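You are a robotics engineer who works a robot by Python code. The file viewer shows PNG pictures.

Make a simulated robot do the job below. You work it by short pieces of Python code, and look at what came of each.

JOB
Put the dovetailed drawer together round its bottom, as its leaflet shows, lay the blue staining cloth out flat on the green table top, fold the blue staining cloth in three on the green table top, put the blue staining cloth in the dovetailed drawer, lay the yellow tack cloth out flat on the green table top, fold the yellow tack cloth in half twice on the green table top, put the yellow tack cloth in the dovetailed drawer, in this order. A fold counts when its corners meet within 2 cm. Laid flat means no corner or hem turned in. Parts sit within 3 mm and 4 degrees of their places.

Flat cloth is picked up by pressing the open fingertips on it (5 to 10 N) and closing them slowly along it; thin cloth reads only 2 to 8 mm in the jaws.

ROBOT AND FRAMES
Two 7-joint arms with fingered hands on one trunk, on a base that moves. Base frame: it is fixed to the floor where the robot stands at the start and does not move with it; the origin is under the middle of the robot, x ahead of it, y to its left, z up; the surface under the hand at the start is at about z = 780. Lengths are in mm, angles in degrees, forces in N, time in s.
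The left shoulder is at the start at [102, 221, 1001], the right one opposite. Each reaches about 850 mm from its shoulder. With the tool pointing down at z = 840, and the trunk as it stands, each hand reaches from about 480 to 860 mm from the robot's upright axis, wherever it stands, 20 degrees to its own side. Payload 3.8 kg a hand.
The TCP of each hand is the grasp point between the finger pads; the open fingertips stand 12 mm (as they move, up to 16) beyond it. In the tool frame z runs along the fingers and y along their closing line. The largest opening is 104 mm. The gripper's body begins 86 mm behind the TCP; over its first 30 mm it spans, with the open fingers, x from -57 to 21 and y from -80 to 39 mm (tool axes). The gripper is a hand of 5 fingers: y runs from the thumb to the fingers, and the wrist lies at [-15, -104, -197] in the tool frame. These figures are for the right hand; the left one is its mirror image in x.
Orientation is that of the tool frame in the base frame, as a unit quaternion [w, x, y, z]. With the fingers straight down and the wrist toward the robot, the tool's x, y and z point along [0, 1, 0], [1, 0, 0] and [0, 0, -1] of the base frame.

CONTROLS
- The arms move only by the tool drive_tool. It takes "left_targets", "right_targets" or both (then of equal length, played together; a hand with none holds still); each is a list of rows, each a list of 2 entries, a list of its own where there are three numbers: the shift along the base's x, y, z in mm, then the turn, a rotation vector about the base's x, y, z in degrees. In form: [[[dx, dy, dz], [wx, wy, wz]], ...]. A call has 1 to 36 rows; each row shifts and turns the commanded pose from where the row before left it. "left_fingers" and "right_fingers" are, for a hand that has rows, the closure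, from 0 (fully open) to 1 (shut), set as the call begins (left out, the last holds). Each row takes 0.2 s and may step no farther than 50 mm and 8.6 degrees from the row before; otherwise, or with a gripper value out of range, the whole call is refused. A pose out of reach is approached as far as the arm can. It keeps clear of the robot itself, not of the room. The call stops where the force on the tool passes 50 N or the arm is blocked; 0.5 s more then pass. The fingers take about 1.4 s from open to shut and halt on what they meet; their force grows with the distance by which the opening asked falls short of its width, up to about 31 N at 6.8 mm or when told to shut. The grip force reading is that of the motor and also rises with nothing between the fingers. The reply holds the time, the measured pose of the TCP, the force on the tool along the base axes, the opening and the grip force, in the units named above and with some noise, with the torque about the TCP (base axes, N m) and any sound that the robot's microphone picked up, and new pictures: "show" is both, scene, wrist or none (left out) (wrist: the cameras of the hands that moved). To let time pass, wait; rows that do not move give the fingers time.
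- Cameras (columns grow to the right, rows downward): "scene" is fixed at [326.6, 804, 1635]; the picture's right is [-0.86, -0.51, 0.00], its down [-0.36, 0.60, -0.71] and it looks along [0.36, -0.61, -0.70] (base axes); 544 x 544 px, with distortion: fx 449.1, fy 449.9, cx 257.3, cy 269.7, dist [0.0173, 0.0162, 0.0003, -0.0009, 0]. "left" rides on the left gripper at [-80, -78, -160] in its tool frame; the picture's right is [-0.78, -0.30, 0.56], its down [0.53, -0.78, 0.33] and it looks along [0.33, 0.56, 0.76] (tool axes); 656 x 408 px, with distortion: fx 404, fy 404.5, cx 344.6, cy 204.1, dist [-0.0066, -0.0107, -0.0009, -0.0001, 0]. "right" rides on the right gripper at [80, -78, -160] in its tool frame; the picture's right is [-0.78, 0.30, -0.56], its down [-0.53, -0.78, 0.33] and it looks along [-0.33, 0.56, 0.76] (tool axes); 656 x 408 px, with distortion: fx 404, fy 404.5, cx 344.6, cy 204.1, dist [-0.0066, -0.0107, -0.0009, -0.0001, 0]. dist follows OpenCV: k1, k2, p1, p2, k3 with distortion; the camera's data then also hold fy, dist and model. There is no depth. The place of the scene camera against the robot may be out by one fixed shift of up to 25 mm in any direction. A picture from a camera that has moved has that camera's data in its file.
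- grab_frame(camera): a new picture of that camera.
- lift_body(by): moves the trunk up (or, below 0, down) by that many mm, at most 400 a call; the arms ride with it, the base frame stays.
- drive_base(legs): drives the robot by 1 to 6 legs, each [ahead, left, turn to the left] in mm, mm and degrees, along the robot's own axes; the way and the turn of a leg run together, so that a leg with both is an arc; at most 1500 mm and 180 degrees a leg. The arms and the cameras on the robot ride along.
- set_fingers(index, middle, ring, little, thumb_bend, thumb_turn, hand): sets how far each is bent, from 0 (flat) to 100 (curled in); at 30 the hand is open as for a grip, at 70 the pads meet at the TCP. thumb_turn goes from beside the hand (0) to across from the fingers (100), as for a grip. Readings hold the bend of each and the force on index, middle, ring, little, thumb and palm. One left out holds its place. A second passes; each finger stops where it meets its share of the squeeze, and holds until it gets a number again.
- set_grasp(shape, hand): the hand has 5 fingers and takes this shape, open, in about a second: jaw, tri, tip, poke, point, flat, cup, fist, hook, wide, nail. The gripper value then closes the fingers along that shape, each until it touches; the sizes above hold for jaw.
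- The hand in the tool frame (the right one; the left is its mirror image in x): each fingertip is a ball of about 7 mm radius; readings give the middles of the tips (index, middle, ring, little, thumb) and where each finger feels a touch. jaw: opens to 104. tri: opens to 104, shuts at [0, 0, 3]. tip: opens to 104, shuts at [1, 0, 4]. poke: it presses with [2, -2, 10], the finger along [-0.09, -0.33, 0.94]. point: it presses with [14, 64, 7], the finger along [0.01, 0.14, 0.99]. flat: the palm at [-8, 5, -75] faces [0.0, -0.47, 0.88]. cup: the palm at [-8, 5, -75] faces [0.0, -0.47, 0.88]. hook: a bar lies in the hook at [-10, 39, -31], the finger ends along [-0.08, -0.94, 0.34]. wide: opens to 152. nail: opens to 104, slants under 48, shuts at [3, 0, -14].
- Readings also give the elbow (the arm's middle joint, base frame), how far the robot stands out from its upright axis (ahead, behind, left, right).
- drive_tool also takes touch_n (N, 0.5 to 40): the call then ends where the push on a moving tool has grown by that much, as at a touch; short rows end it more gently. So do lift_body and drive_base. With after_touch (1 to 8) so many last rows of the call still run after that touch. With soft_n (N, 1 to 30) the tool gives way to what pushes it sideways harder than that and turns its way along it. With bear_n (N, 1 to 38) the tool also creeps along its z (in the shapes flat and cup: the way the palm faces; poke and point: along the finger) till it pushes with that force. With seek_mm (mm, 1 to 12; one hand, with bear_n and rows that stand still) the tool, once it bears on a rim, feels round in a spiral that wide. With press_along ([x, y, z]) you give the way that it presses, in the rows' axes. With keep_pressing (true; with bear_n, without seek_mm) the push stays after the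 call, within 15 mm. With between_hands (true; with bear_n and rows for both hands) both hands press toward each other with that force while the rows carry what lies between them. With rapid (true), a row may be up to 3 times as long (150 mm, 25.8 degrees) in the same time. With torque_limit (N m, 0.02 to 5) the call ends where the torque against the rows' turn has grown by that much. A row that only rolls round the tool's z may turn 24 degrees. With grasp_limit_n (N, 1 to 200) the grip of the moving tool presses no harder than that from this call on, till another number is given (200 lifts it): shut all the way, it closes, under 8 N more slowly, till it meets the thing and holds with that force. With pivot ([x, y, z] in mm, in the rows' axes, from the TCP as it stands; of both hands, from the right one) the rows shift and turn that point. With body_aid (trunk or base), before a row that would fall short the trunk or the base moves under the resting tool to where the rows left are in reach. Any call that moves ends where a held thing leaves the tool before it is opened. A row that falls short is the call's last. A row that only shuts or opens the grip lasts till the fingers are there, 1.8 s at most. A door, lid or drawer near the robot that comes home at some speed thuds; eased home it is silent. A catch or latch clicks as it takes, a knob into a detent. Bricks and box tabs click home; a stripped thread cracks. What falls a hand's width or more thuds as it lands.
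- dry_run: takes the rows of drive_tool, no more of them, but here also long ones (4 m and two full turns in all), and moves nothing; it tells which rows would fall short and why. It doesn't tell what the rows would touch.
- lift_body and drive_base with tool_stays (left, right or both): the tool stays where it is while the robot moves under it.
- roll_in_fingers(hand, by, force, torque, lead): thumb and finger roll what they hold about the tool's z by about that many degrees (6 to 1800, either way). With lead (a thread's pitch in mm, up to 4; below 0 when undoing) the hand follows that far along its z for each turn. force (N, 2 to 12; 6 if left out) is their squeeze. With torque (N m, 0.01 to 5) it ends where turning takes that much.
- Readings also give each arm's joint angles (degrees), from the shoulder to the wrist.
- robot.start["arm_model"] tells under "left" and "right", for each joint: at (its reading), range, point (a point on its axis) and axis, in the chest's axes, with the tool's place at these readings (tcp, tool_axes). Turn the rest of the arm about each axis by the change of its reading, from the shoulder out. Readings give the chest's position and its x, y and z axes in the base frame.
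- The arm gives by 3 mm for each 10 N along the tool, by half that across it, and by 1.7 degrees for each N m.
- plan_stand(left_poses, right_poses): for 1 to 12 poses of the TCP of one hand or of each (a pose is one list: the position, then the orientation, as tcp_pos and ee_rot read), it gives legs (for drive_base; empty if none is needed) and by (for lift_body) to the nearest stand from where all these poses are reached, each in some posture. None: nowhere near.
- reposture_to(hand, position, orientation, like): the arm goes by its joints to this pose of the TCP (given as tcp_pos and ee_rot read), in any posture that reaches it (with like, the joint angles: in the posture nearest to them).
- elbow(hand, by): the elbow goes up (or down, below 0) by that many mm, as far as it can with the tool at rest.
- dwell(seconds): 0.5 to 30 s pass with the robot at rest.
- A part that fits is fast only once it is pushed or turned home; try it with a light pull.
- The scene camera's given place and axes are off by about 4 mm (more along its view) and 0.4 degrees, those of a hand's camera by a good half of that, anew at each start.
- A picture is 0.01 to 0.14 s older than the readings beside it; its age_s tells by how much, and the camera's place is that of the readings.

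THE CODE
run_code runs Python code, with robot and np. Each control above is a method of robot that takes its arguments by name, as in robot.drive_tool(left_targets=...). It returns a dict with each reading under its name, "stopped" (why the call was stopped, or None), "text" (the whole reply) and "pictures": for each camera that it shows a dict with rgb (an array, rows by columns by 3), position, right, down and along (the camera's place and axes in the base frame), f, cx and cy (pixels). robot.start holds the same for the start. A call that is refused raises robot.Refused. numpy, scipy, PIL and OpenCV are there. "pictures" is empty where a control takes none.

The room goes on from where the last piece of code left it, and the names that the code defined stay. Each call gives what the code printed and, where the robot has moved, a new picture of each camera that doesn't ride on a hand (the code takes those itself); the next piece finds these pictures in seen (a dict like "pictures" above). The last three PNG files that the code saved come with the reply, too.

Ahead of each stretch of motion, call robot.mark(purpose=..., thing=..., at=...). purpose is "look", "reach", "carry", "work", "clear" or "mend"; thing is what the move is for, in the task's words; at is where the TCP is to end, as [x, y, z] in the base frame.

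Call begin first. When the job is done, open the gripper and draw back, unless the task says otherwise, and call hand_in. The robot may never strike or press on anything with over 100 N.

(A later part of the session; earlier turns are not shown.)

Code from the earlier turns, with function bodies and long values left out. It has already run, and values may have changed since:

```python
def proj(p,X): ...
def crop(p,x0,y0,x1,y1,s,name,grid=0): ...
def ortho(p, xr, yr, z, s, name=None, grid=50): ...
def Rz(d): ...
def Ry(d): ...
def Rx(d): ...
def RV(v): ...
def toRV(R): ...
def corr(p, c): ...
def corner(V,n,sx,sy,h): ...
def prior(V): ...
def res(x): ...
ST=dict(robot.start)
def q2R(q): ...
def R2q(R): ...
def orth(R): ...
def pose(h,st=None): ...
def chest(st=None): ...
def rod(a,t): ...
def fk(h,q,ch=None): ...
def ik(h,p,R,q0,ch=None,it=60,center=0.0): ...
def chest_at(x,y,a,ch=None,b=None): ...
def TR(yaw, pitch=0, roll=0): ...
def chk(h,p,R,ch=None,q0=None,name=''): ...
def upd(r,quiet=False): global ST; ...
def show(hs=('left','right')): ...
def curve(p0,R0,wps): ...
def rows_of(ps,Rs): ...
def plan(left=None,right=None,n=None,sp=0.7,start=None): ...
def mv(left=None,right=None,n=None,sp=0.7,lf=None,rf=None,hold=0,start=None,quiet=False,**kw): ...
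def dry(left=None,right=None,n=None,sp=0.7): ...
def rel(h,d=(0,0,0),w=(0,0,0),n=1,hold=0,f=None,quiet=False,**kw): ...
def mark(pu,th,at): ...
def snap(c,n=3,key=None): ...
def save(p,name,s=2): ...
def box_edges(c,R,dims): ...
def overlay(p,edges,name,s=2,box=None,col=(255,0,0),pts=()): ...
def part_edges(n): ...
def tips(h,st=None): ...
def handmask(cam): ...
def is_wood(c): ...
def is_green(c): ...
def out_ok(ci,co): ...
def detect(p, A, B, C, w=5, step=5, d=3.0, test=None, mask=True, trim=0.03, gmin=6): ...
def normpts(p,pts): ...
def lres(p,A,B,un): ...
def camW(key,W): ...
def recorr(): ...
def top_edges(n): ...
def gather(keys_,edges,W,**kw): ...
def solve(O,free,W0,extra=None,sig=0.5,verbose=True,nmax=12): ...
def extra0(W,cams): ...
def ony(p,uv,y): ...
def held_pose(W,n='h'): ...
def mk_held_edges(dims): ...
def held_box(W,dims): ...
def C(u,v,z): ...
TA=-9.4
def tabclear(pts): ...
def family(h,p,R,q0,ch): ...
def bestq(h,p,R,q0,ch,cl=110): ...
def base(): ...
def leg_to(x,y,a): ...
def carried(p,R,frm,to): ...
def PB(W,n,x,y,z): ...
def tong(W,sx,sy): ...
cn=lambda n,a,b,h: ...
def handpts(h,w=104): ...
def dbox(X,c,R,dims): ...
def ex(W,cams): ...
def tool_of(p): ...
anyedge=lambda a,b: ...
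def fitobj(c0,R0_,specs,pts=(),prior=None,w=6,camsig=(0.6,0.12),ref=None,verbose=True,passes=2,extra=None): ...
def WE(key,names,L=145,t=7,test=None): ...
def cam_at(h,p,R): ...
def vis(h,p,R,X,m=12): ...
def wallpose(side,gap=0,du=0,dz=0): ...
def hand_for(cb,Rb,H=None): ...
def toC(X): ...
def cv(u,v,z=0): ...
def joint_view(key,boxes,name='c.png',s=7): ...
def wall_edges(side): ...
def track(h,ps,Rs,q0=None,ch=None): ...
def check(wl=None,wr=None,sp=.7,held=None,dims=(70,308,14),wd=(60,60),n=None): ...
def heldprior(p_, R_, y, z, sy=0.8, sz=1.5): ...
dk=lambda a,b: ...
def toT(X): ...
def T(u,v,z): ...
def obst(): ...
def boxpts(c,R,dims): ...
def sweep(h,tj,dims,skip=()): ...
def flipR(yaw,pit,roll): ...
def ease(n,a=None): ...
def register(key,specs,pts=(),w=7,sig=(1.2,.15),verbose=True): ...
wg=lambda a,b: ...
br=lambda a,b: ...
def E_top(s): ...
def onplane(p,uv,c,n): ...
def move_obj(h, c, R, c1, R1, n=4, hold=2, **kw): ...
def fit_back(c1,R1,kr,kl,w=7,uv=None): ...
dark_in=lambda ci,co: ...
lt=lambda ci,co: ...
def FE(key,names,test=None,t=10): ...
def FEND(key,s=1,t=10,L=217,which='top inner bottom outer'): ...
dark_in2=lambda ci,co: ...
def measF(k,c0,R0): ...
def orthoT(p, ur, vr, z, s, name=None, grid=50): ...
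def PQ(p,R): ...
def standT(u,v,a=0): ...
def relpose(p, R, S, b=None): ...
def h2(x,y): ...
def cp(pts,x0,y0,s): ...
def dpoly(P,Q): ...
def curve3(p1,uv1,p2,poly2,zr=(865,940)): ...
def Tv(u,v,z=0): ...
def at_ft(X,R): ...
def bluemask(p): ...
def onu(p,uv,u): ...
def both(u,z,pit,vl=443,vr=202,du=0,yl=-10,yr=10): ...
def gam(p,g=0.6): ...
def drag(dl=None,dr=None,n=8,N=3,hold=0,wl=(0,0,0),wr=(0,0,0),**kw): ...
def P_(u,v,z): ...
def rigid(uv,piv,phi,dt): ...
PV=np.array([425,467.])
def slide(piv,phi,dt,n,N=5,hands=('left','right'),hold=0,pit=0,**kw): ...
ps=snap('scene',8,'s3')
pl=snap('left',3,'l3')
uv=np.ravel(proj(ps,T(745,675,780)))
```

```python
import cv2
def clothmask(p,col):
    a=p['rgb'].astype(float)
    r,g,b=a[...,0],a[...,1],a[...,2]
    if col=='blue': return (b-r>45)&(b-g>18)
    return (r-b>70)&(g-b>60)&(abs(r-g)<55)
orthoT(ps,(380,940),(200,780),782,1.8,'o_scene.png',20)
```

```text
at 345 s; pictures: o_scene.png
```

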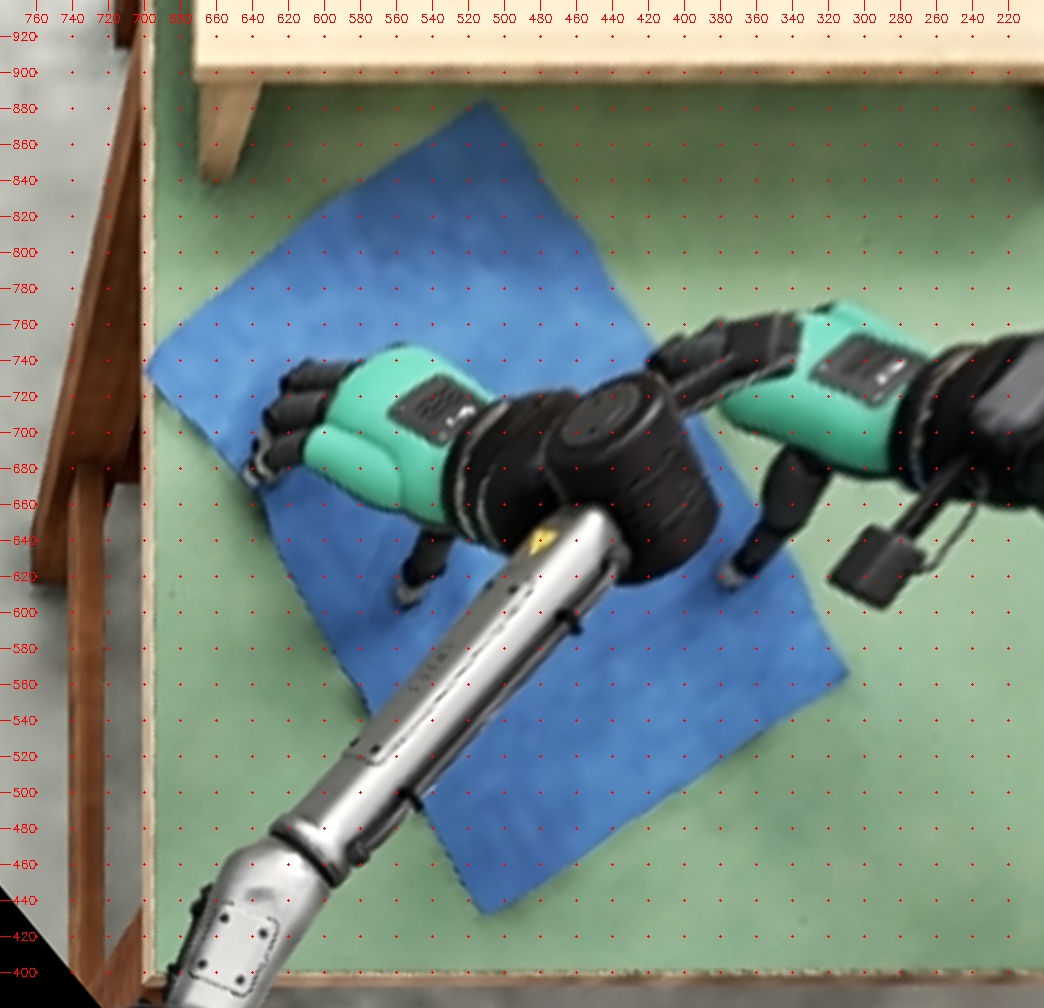

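```python
pL=rigid(toT(pose('left')[0])[0][:2],np.array([432,510.]),-33,np.array([-18,-20]))
mark('work','blue staining cloth',T(*pL,793))
slide((432,510),-33,(-18,-20),13,N=5)
ps=snap('scene',4,'s4'); pl=snap('left',3,'l4')
orthoT(ps,(380,860),(180,620),782,2,'o_scene.png',20)
save(pl,'l.png',2)
```

```text
t 348.2 stopped: None base [19.6, 324.1, -9.4] []
  l [700.9 321.  792.1] z [ 0.015  0.008 -1.   ] y [ 0.992 -0.123  0.014] F [0.8, 1.3, 7.1] M [0.02, 0.11, -0.02] w 87.6 g 0.4 ff [0.1, 0.1, 0.1, 0.0, 0.0, 0.0] q [89, 34, -66, 92, 43, -81, 55]
  r [581.6 185.8 792.1] z [ 0.023  0.002 -1.   ] y [ 0.999 -0.042  0.023] F [1.3, 0.3, 4.6] M [0.03, 0.2, 0.0] w 84.6 g 0.4 ff [0.0, 0.0, 0.1, 0.0, 0.0, 0.0] q [87, 35, -68, 112, 42, -86, 61]
t 348.2 stopped: None base [19.6, 324.1, -9.4] []
  l [700.9 321.  792.1] z [ 0.015  0.008 -1.   ] y [ 0.992 -0.123  0.014] F [0.8, 1.3, 7.1] M [0.02, 0.11, -0.02] w 87.6 g 0.4 ff [0.1, 0.1, 0.1, 0.0, 0.0, 0.0] q [89, 34, -66, 92, 43, -81, 55]
  r [581.6 185.8 792.1] z [ 0.023  0.002 -1.   ] y [ 0.999 -0.042  0.023] F [1.3, 0.3, 4.6] M [0.03, 0.2, 0.0] w 84.6 g 0.4 ff [0.0, 0.0, 0.1, 0.0, 0.0, 0.0] q [87, 35, -68, 112, 42, -86, 61]
at 348 s; pictures: scene, o_scene.png, l.png
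```

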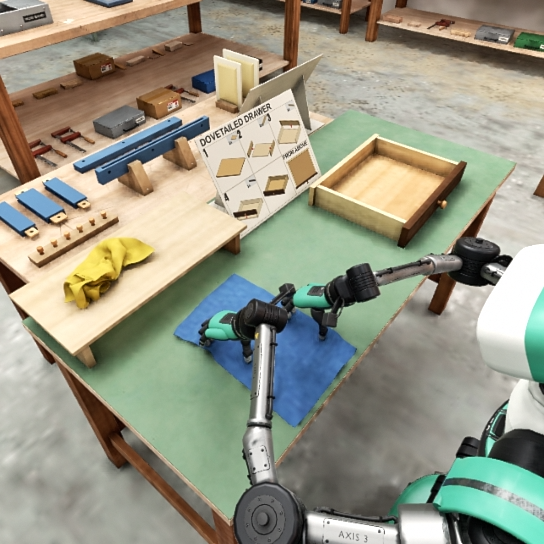

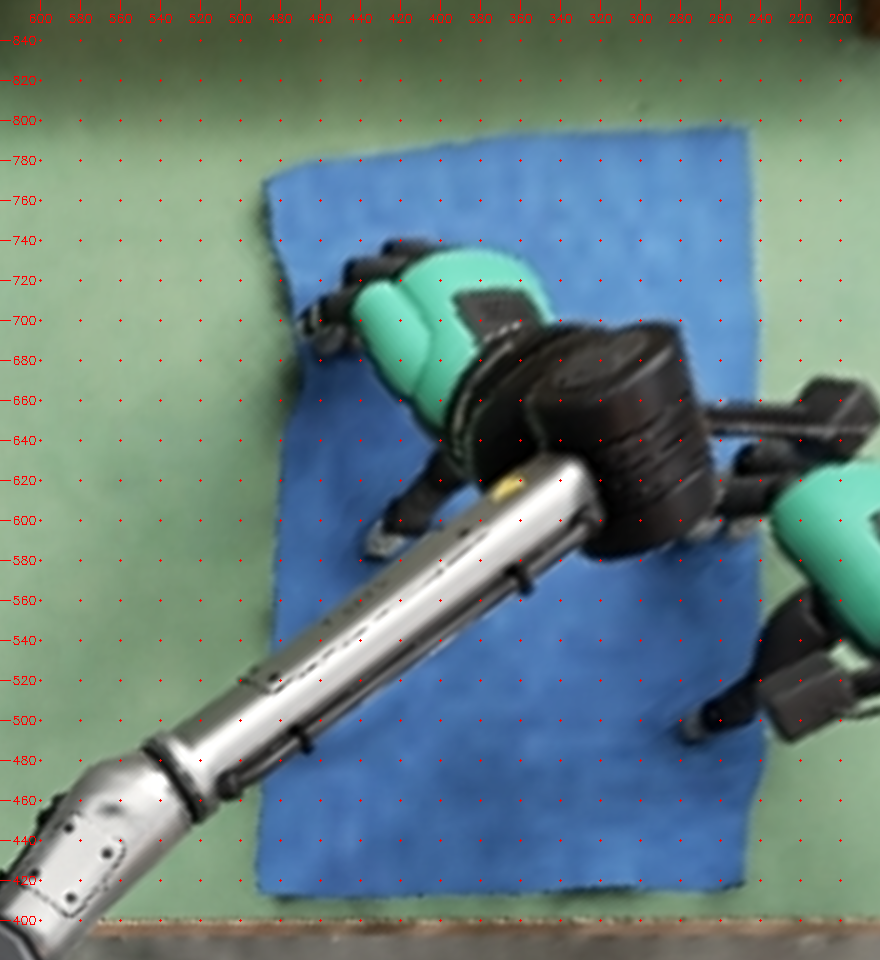

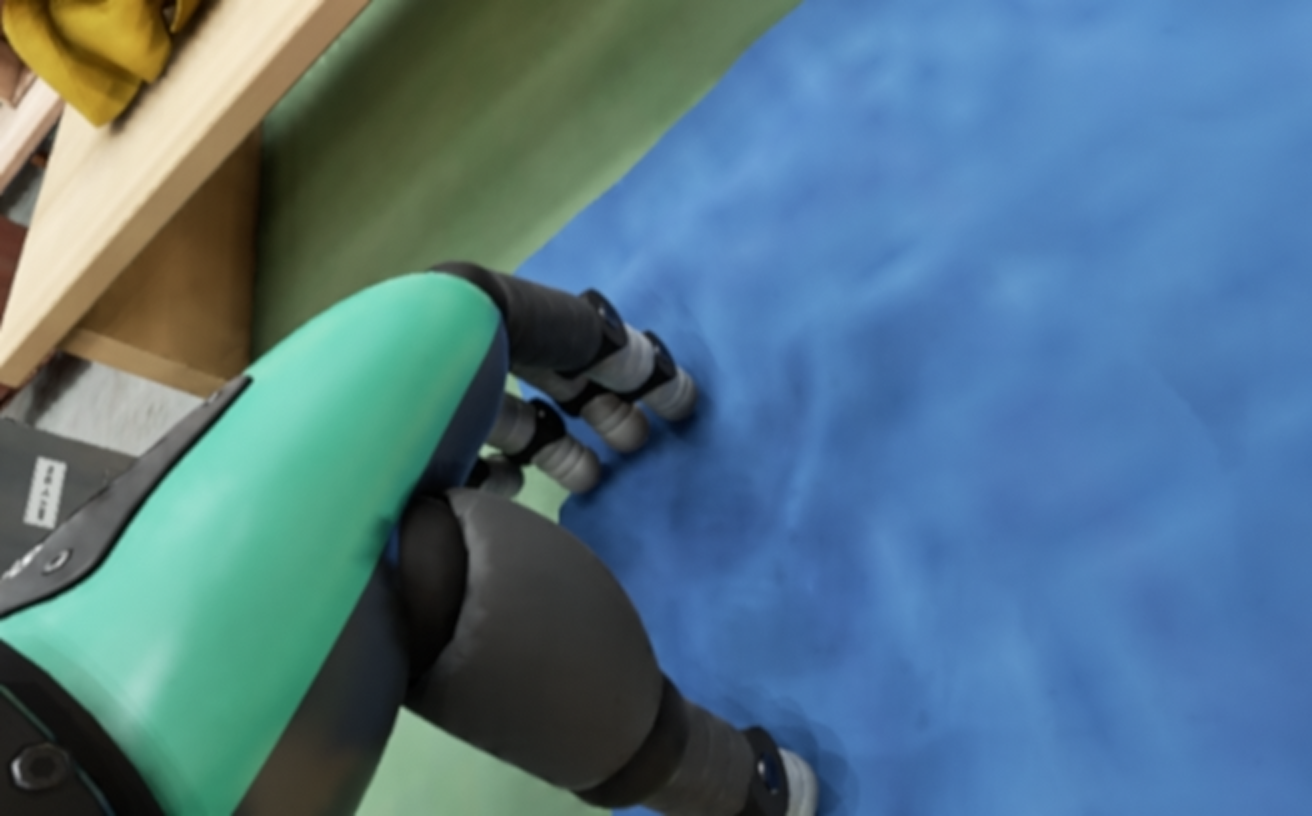

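```python
mark('work','blue staining cloth',T(650,432,793))
r=robot.drive_tool(left_targets=[[Tv(2.5,0).tolist(),[0,0,-0.5]]]*4,left_fingers=0.0,bear_n=4,press_along=[0,0,-1]); upd(r); show(('left',))
ps=snap('scene',4,'s5'); pl=snap('left',3,'l5')
orthoT(ps,(380,860),(180,620),782,2,'o_scene.png',20)
save(pl,'l.png',2)
```

```text
t 349.5 stopped: None base [19.6, 324.1, -9.4] []
  l [709.9 319.1 791.4] z [ 0.017  0.001 -1.   ] y [ 0.987 -0.158  0.017] F [-0.5, 0.7, 3.8] M [0.02, -0.16, 0.0] w 100.3 g 0.1 ff [0.0, 0.0, 0.0, 0.0, 0.1, 0.0] q [89, 33, -66, 90, 43, -79, 52]
  r [581.7 186.2 791.8] z [ 0.017  0.002 -1.   ] y [ 0.999 -0.04   0.017] F [1.5, 0.0, 5.0] M [0.01, 0.25, -0.02] w 85.4 g 0.7 ff [0.0, 0.0, 0.0, 0.0, 0.0, 0.0] q [87, 35, -68, 111, 42, -86, 61]
t 349.5 stopped: None base [19.6, 324.1, -9.4] []
  l [709.9 319.1 791.4] z [ 0.017  0.001 -1.   ] y [ 0.987 -0.158  0.017] F [-0.5, 0.7, 3.8] M [0.02, -0.16, 0.0] w 100.3 g 0.1 ff [0.0, 0.0, 0.0, 0.0, 0.1, 0.0] q [89, 33, -66, 90, 43, -79, 52]
at 350 s; pictures: scene, o_scene.png, l.png
```

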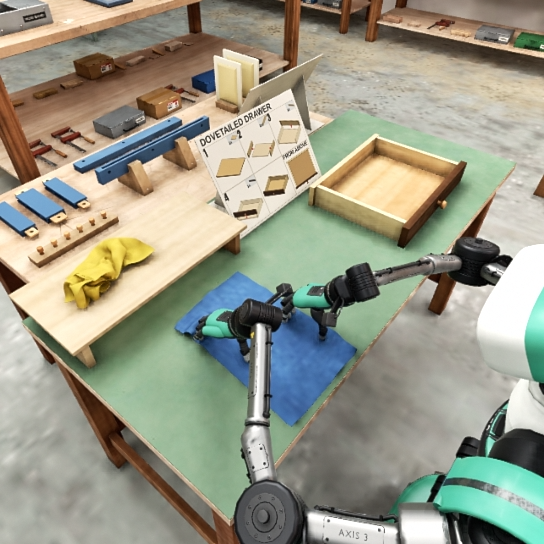

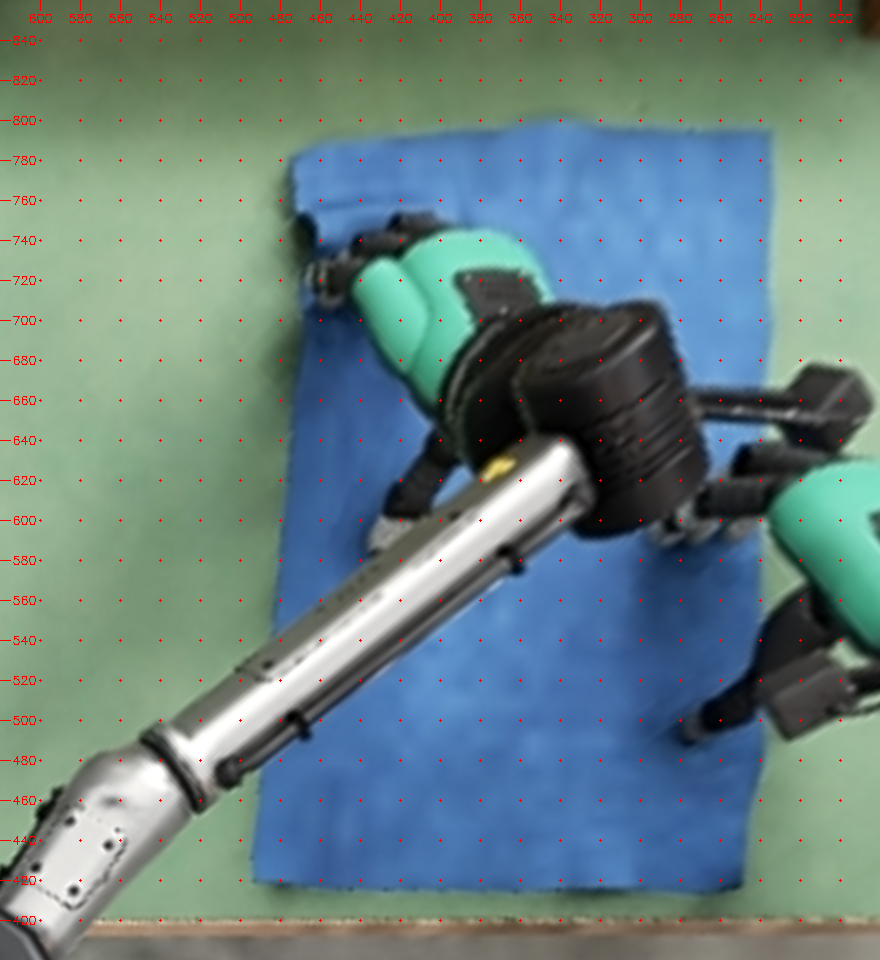

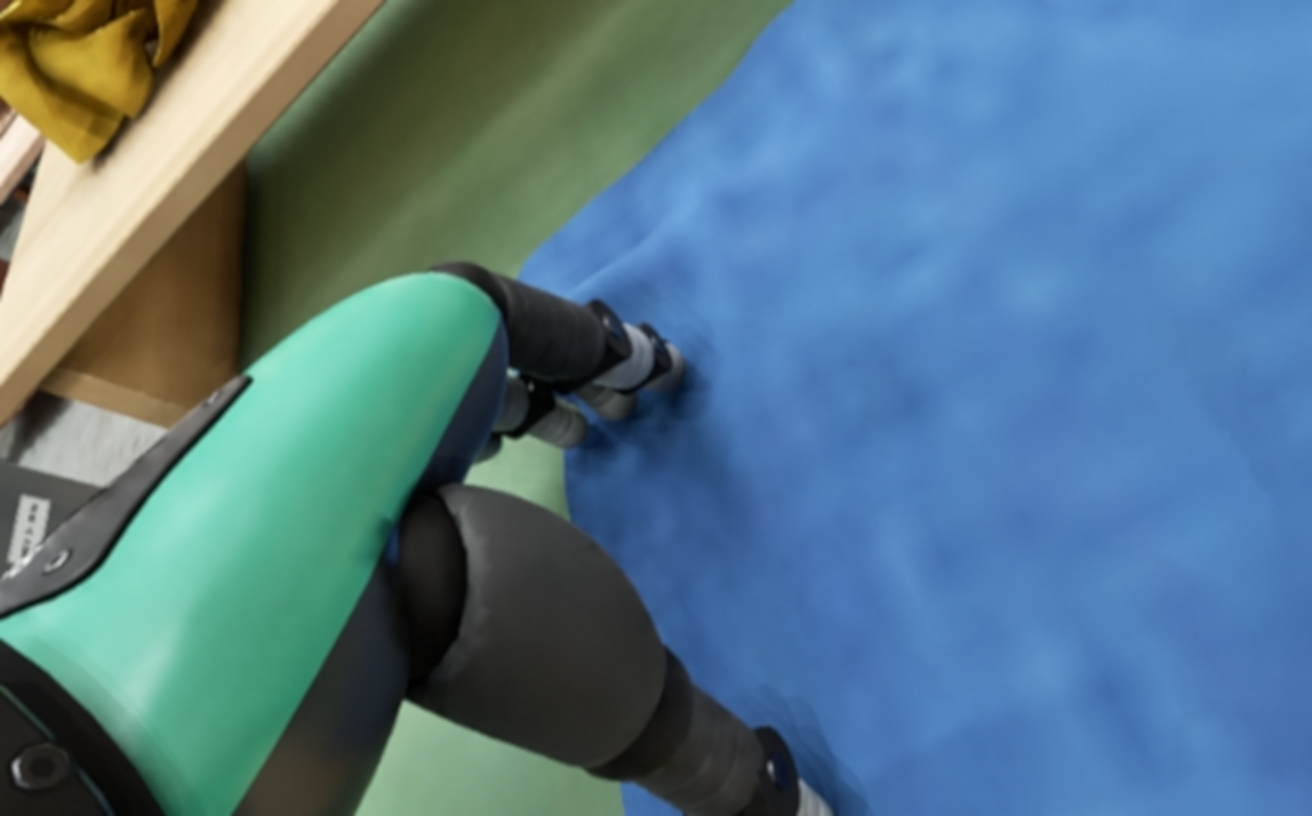

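```python
ps=snap('scene',10,'s5')
uv=np.ravel(proj(ps,T(765,462,780)))
crop(ps,int(uv[0])-25,int(uv[1])-25,int(uv[0])+25,int(uv[1])+25,16,'c.png')
orthoT(pl,(720,830),(390,500),782,7,'o_A.png',10)
```

```text
at 350 s; pictures: c.png, o_A.png
```

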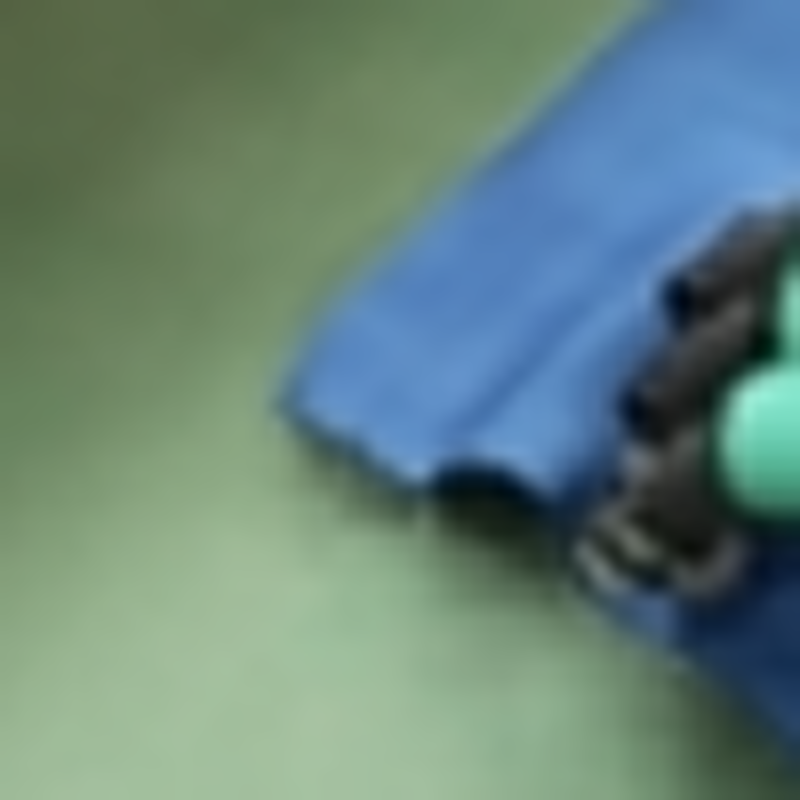

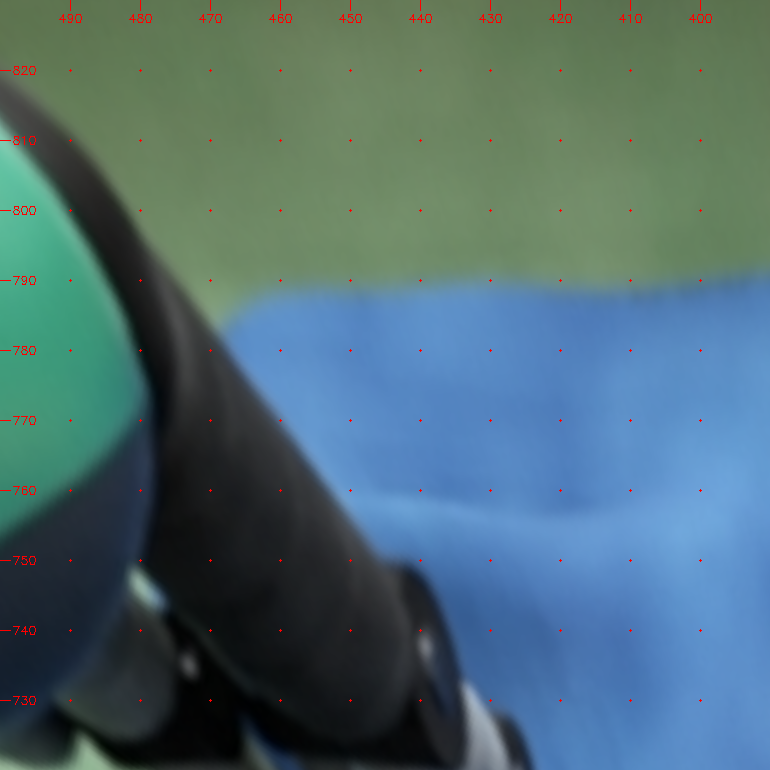

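```python
mark('work','blue staining cloth',T(744,449,794))
mv(left=[(T(660,434,818),TR(TA,1))],n=2,quiet=True)
mv(left=[(T(725,448,820),TR(TA,1)),(T(733,449,798),TR(TA,0.5))],lf=0.52,n=5)
drag((0,0),None,n=3,N=4)
print(toT(tips('left')).round())
r=robot.drive_tool(left_targets=[[Tv(3.3,0).tolist(),[0,0,0]]]*3+[[[0,0,0],[0,0,0]]],left_fingers=0.34,bear_n=4,press_along=[0,0,-1]); upd(r); show(('left',))
print(toT(tips('left')).round())
ps=snap('scene',4,'s6'); pl=snap('left',3,'l6')
orthoT(ps,(380,860),(180,620),782,2,'o_scene.png',20)
save(pl,'l.png',2)
```

```text
t 352.6 stopped: None base [19.6, 324.1, -9.4] []
  l [796.5 325.6 798.1] z [ 0.012 -0.005 -1.   ] y [ 0.987 -0.161  0.013] F [1.2, 0.0, -0.5] M [0.02, 0.0, 0.0] w 51.9 g 0.1 ff [0.0, 0.1, 0.1, 0.0, 0.0, 0.0] q [94, 22, -64, 63, 46, -70, 37]
t 353.4 stopped: None base [19.6, 324.1, -9.4] []
  l [796.8 325.8 793.4] z [ 0.014 -0.007 -1.   ] y [ 0.987 -0.159  0.015] F [1.3, -0.6, 1.9] M [-0.03, 0.07, -0.02] w 49.2 g 0.1 ff [0.0, 0.0, 0.1, 0.0, 0.0, 0.0] q [94, 22, -64, 63, 46, -70, 37]
[[765. 446. 790.]
 [765. 463. 790.]
 [766. 480. 793.]
 [767. 493. 806.]
 [700. 451. 790.]]
t 354.7 stopped: None base [19.6, 324.1, -9.4] []
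  l [805.7 324.6 791.5] z [ 0.012 -0.005 -1.   ] y [ 0.987 -0.159  0.013] F [-0.5, -0.3, 3.6] M [0.08, 0.09, -0.01] w 70.4 g 10.2 ff [0.1, 0.0, 0.1, 0.0, 0.0, 0.0] q [94, 20, -63, 58, 46, -68, 35]
  r [581.4 185.6 791.9] z [ 0.017  0.002 -1.   ] y [ 0.999 -0.04   0.017] F [1.5, 0.2, 4.3] M [0.04, 0.18, -0.04] w 85.5 g 0.4 ff [0.0, 0.0, 0.1, 0.1, 0.0, 0.1] q [87, 35, -68, 111, 42, -86, 61]
t 354.7 stopped: None base [19.6, 324.1, -9.4] []
  l [805.7 324.6 791.5] z [ 0.012 -0.005 -1.   ] y [ 0.987 -0.159  0.013] F [-0.5, -0.3, 3.6] M [0.08, 0.09, -0.01] w 70.4 g 10.2 ff [0.1, 0.0, 0.1, 0.0, 0.0, 0.0] q [94, 20, -63, 58, 46, -68, 35]
[[783. 446. 788.]
 [783. 462. 789.]
 [783. 480. 791.]
 [782. 494. 804.]
 [698. 451. 788.]]
at 355 s; pictures: scene, o_scene.png, l.png
```

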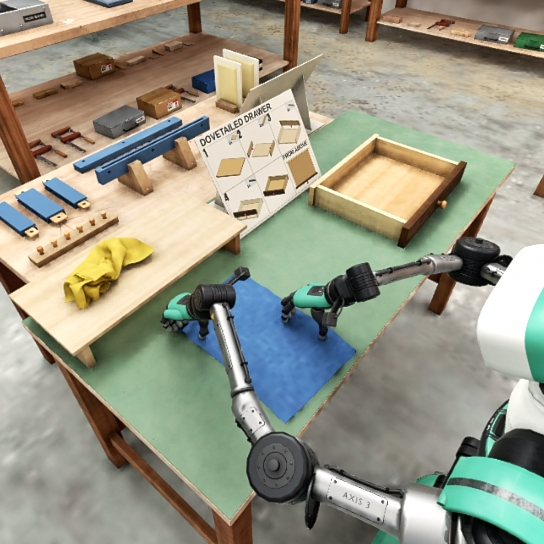

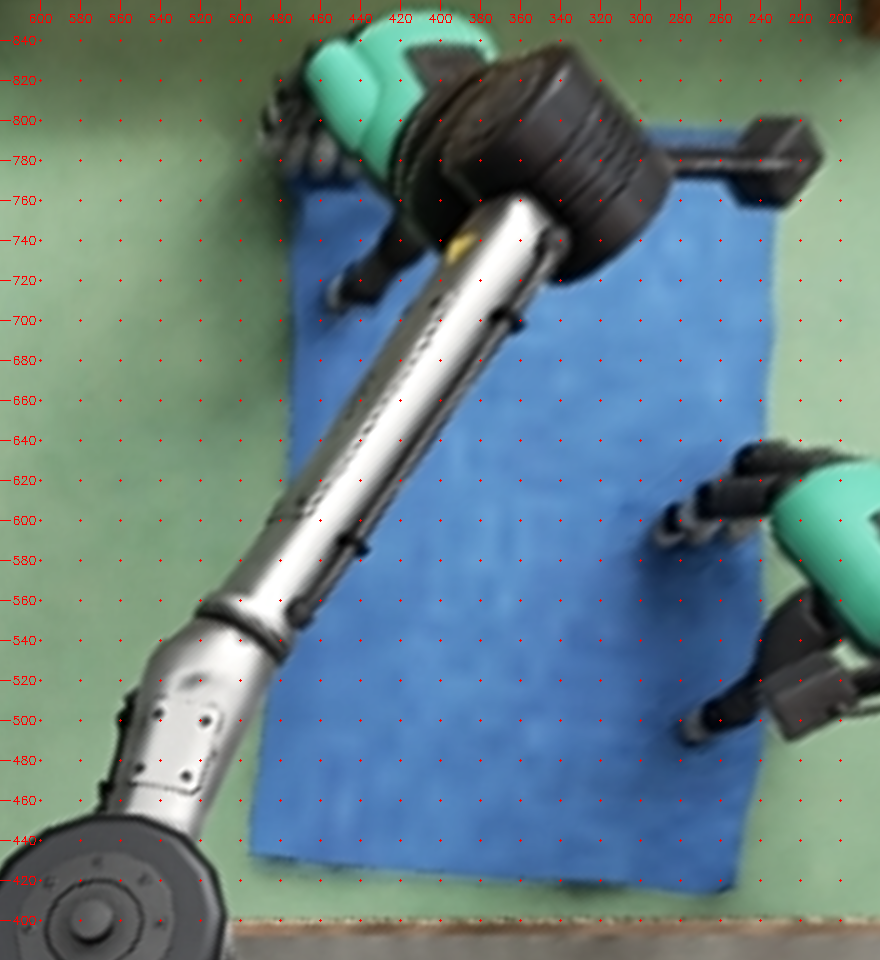

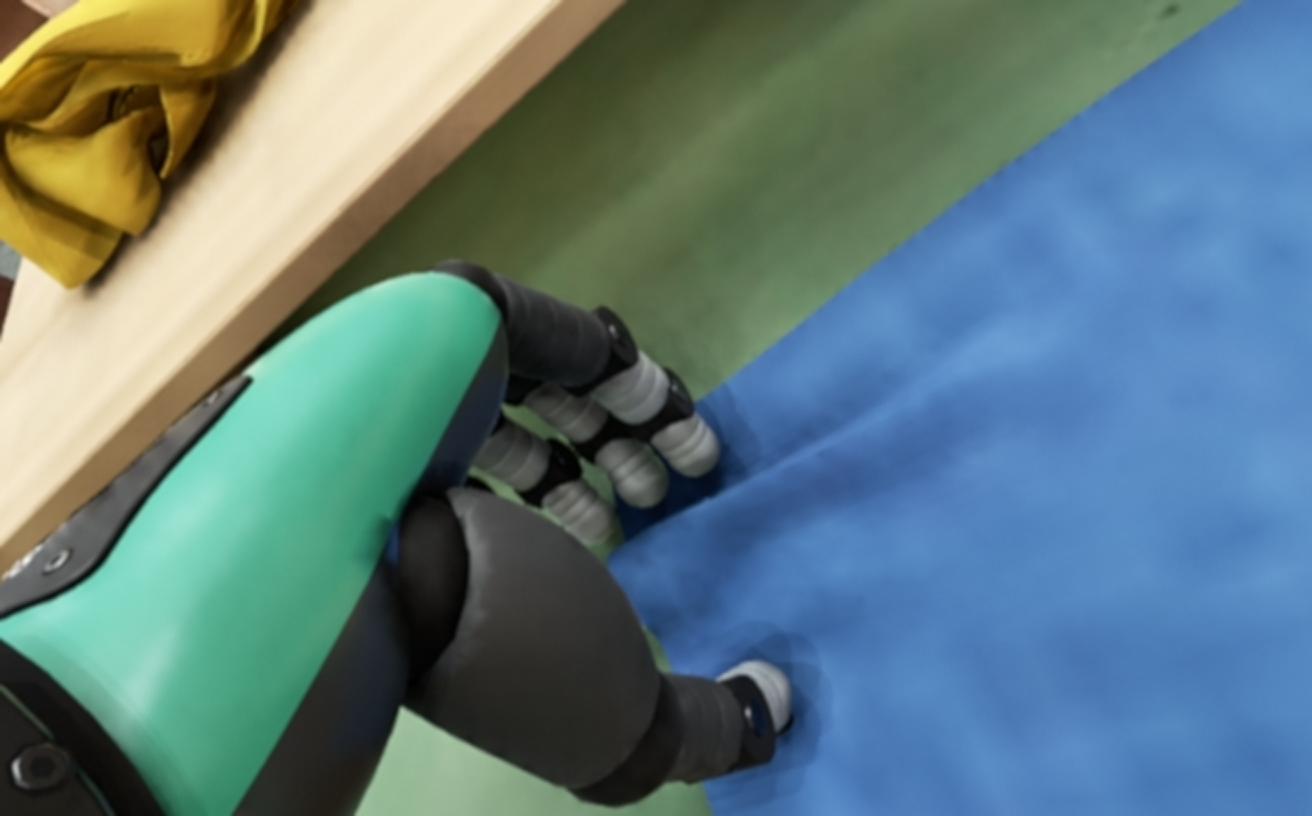

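```python
R=pose('left')[1]
r=robot.drive_tool(left_targets=[[[0,0,0],(0.9*R[:,0]).tolist()]]*2+[[[0,0,0],[0,0,0]]],bear_n=6,press_along=[0,0,-1]); upd(r); show(('left',))
print(toT(tips('left')).round())
r=robot.drive_tool(left_targets=[[Tv(2,0).tolist(),[0,0,0]]]*3+[[[0,0,0],[0,0,0]]],left_fingers=0.19,bear_n=6,press_along=[0,0,-1],grasp_limit_n=14); upd(r); show(('left',))
print(toT(tips('left')).round())
ps=snap('scene',4,'s6'); pl=snap('left',3,'l6')
orthoT(ps,(380,860),(180,620),782,2,'o_scene.png',20)
save(pl,'l.png',2)
```

```text
t 356.5 stopped: None base [19.7, 324.1, -9.4] []
  l [806.5 322.6 793. ] z [-0.007 -0.001 -1.   ] y [ 0.987 -0.161 -0.007] F [1.3, 0.7, 4.4] M [-0.04, -0.18, 0.0] w 43.9 g 0.5 ff [0.0, 0.1, 0.1, 0.1, 0.0, 0.0] q [95, 19, -63, 56, 47, -69, 34]
  r [581.4 185.6 791.8] z [ 0.017  0.002 -1.   ] y [ 0.999 -0.04   0.017] F [0.6, 0.3, 3.0] M [0.03, 0.21, 0.03] w 85.5 g 0.3 ff [0.1, 0.0, 0.0, 0.0, 0.0, 0.0] q [87, 35, -68, 111, 42, -86, 61]
t 356.5 stopped: None base [19.7, 324.1, -9.4] []
  l [806.5 322.6 793. ] z [-0.007 -0.001 -1.   ] y [ 0.987 -0.161 -0.007] F [1.3, 0.7, 4.4] M [-0.04, -0.18, 0.0] w 43.9 g 0.5 ff [0.0, 0.1, 0.1, 0.1, 0.0, 0.0] q [95, 19, -63, 56, 47, -69, 34]
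[[772. 444. 788.]
 [771. 461. 789.]
 [765. 479. 792.]
 [767. 492. 804.]
 [712. 450. 790.]]
t 357.9 stopped: None base [19.6, 324.1, -9.4] []
  l [812.5 322.6 791.8] z [-0.008  0.001 -1.   ] y [ 0.987 -0.159 -0.008] F [1.0, -0.3, 4.7] M [0.0, -0.24, 0.01] w 84.6 g 4.4 ff [0.1, 0.1, 0.1, 0.0, 0.0, 0.0] q [96, 18, -63, 53, 47, -68, 33]
  r [581.3 185.5 791.8] z [ 0.017  0.002 -1.   ] y [ 0.999 -0.04   0.017] F [1.5, 1.0, 4.0] M [0.07, 0.18, -0.05] w 85.5 g 0.5 ff [0.0, 0.1, 0.1, 0.0, 0.0, 0.0] q [87, 35, -68, 112, 42, -86, 61]
t 357.9 stopped: None base [19.6, 324.1, -9.4] []
  l [812.5 322.6 791.8] z [-0.008  0.001 -1.   ] y [ 0.987 -0.159 -0.008] F [1.0, -0.3, 4.7] M [0.0, -0.24, 0.01] w 84.6 g 4.4 ff [0.1, 0.1, 0.1, 0.0, 0.0, 0.0] q [96, 18, -63, 53, 47, -68, 33]
[[798. 446. 787.]
 [801. 462. 788.]
 [795. 480. 792.]
 [795. 493. 805.]
 [702. 450. 789.]]
at 358 s; pictures: scene, o_scene.png, l.png
```

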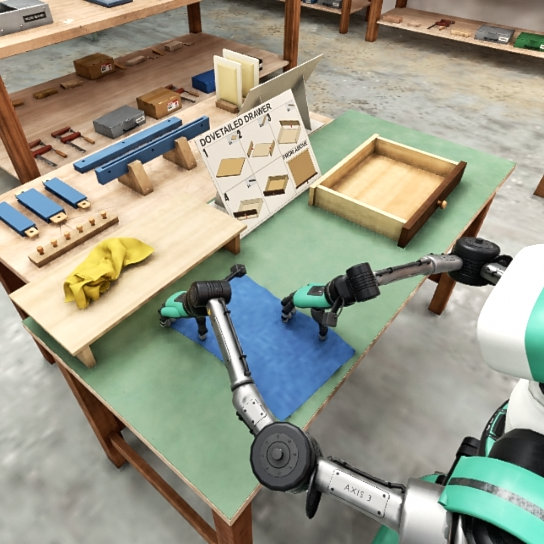

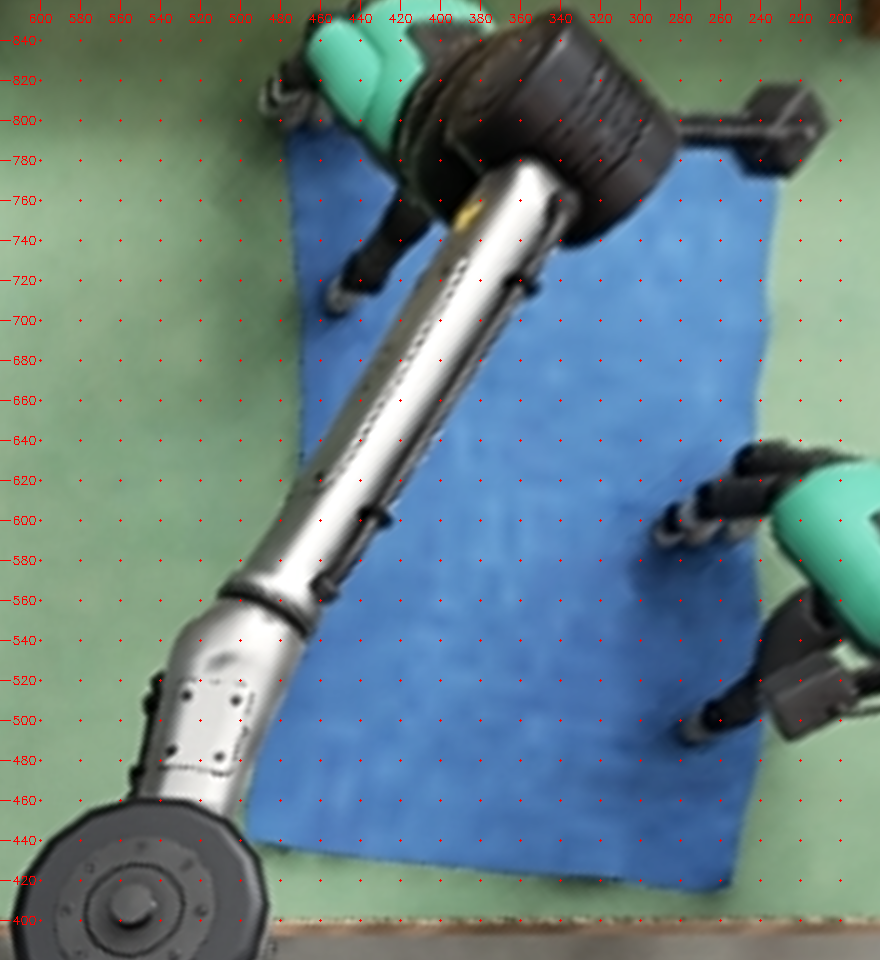

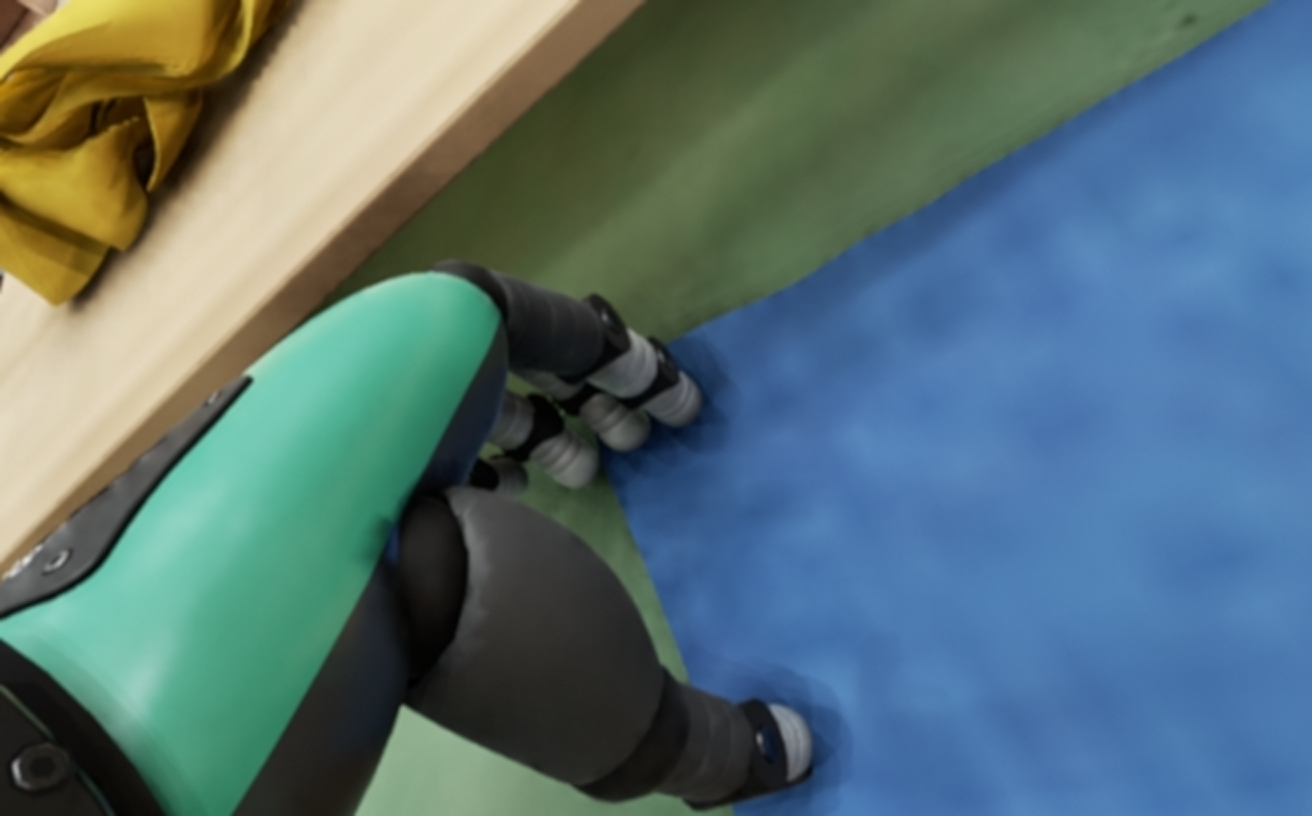

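```python
mark('clear','blue staining cloth',T(575,430,875))
wl=[(T(746,452,815),TR(TA,0)),(T(680,445,860),TR(TA-5,15)),(T(585,430,875),TR(TA-10,35))]
wr=[(T(543,279,815),TR(TA+7,1)),(T(550,250,855),TR(TA+8,15)),(T(572,215,875),TR(TA+10,35))]
check(wl,wr,wd=(85,85))
mv(left=wl,right=wr,n=8)
S3=standT(-180,372)
lg=leg_to(*S3); print(lg)
```

```text
left rows 9 maxerr 0 min margin 17 elbow clear 170 end q [ 77.  54. -61. 127.  14. -64.  66.] [363. 715. 912.]
right rows 9 maxerr 0 min margin 14 elbow clear 155 end q [ 80.  56. -65. 130.  14. -64.  69.] [ 211. -162.  923.]
hand-hand [142, 141, 133, 121, 122, 132, 122, 112, 110, 112]
t 359.1 stopped: stopped in row 3 (left hand): the held thing left the tool; the commanded pose is now the measured one base [19.8, 324.0, -9.4] []
  l [811.2 323.1 802.5] z [-0.008  0.001 -1.   ] y [ 0.986 -0.166 -0.008] F [0.2, -0.6, -0.1] M [0.06, 0.01, 0.01] w 84.5 g 0.2 ff [0.0, 0.0, 0.0, 0.0, 0.0, 0.0] q [96, 19, -62, 55, 47, -70, 33]
  r [584.1 186.9 803.3] z [ 0.023  0.005 -1.   ] y [ 0.999 -0.042  0.022] F [-0.2, -0.4, -0.4] M [0.02, 0.04, -0.03] w 94.1 g 0.0 ff [0.1, 0.0, 0.0, 0.0, 0.1, 0.1] q [87, 35, -67, 112, 43, -88, 61]
[-146.6, 49.1, 0.0]
at 359 s; pictures: scene
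```

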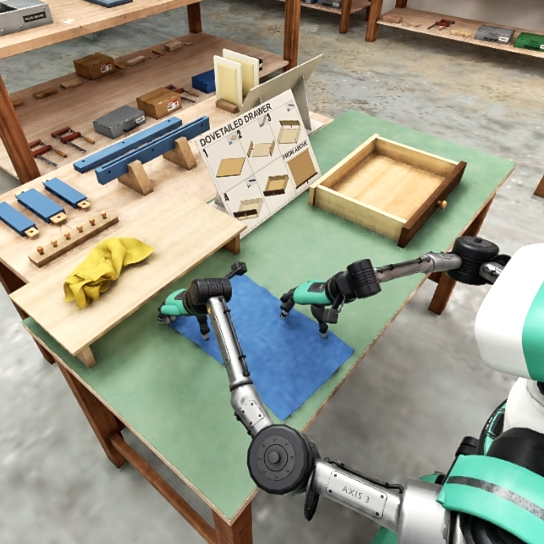

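```python
wl=[(T(735,452,830),TR(TA,2)),(T(680,445,862),TR(TA-5,15)),(T(585,430,875),TR(TA-10,35))]
wr=[(T(543,275,828),TR(TA+7,3)),(T(550,250,858),TR(TA+8,15)),(T(572,215,875),TR(TA+10,35))]
mv(left=wl,right=wr,n=7,lf=0.5,rf=0.5)
if not ST['stopped']:
    r=robot.drive_base(legs=[leg_to(*S3)]); upd(r); show()
ps=snap('scene',6,'s7'); pl=snap('left',3,'l7'); pr=snap('right',3,'r7')
orthoT(ps,(380,860),(180,620),782,2,'o_scene.png',20)
orthoT(pl,(380,860),(180,620),782,2,'o_l.png',20)
orthoT(pr,(380,860),(180,620),782,2,'o_r.png',20)
```

```text
t 361.4 stopped: None base [19.6, 324.1, -9.4] []
  l [646.1 330.1 876. ] z [ 0.542 -0.19  -0.818] y [ 0.773 -0.269  0.575] F [0.3, -0.7, 0.0] M [-0.01, 0.02, 0.0] w 51.7 g 0.2 ff [0.1, 0.0, 0.0, 0.1, 0.0, 0.1] q [77, 54, -60, 128, 14, -65, 66]
  r [598.4 119.2 875.3] z [ 0.575  0.005 -0.818] y [0.818 0.007 0.575] F [-0.2, 0.6, -0.1] M [0.0, 0.0, -0.02] w 51.6 g 0.0 ff [0.0, 0.1, 0.1, 0.1, 0.0, 0.0] q [80, 56, -64, 130, 14, -65, 68]
t 363.1 stopped: None base [-112.5, 396.2, -9.5] []
  l [513.2 401.8 877.7] z [ 0.546 -0.19  -0.816] y [ 0.77  -0.27   0.578] F [-0.1, -0.2, -0.1] M [-0.03, -0.02, 0.01] w 51.7 g 0.0 ff [0.0, 0.0, 0.0, 0.0, 0.0, 0.0] q [77, 54, -60, 128, 14, -65, 66]
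  r [465.5 188.1 876.3] z [ 0.575  0.003 -0.818] y [0.818 0.006 0.575] F [0.1, 0.3, -0.6] M [0.0, 0.01, -0.03] w 51.6 g 0.1 ff [0.0, 0.1, 0.1, 0.0, 0.0, 0.1] q [80, 56, -64, 130, 14, -65, 68]
t 363.1 stopped: None base [-112.5, 396.2, -9.5] []
  l [513.2 401.8 877.7] z [ 0.546 -0.19  -0.816] y [ 0.77  -0.27   0.578] F [-0.1, -0.2, -0.1] M [-0.03, -0.02, 0.01] w 51.7 g 0.0 ff [0.0, 0.0, 0.0, 0.0, 0.0, 0.0] q [77, 54, -60, 128, 14, -65, 66]
  r [465.5 188.1 876.3] z [ 0.575  0.003 -0.818] y [0.818 0.006 0.575] F [0.1, 0.3, -0.6] M [0.0, 0.01, -0.03] w 51.6 g 0.1 ff [0.0, 0.1, 0.1, 0.0, 0.0, 0.1] q [80, 56, -64, 130, 14, -65, 68]
at 363 s; pictures: scene, o_scene.png, o_l.png, o_r.png
```

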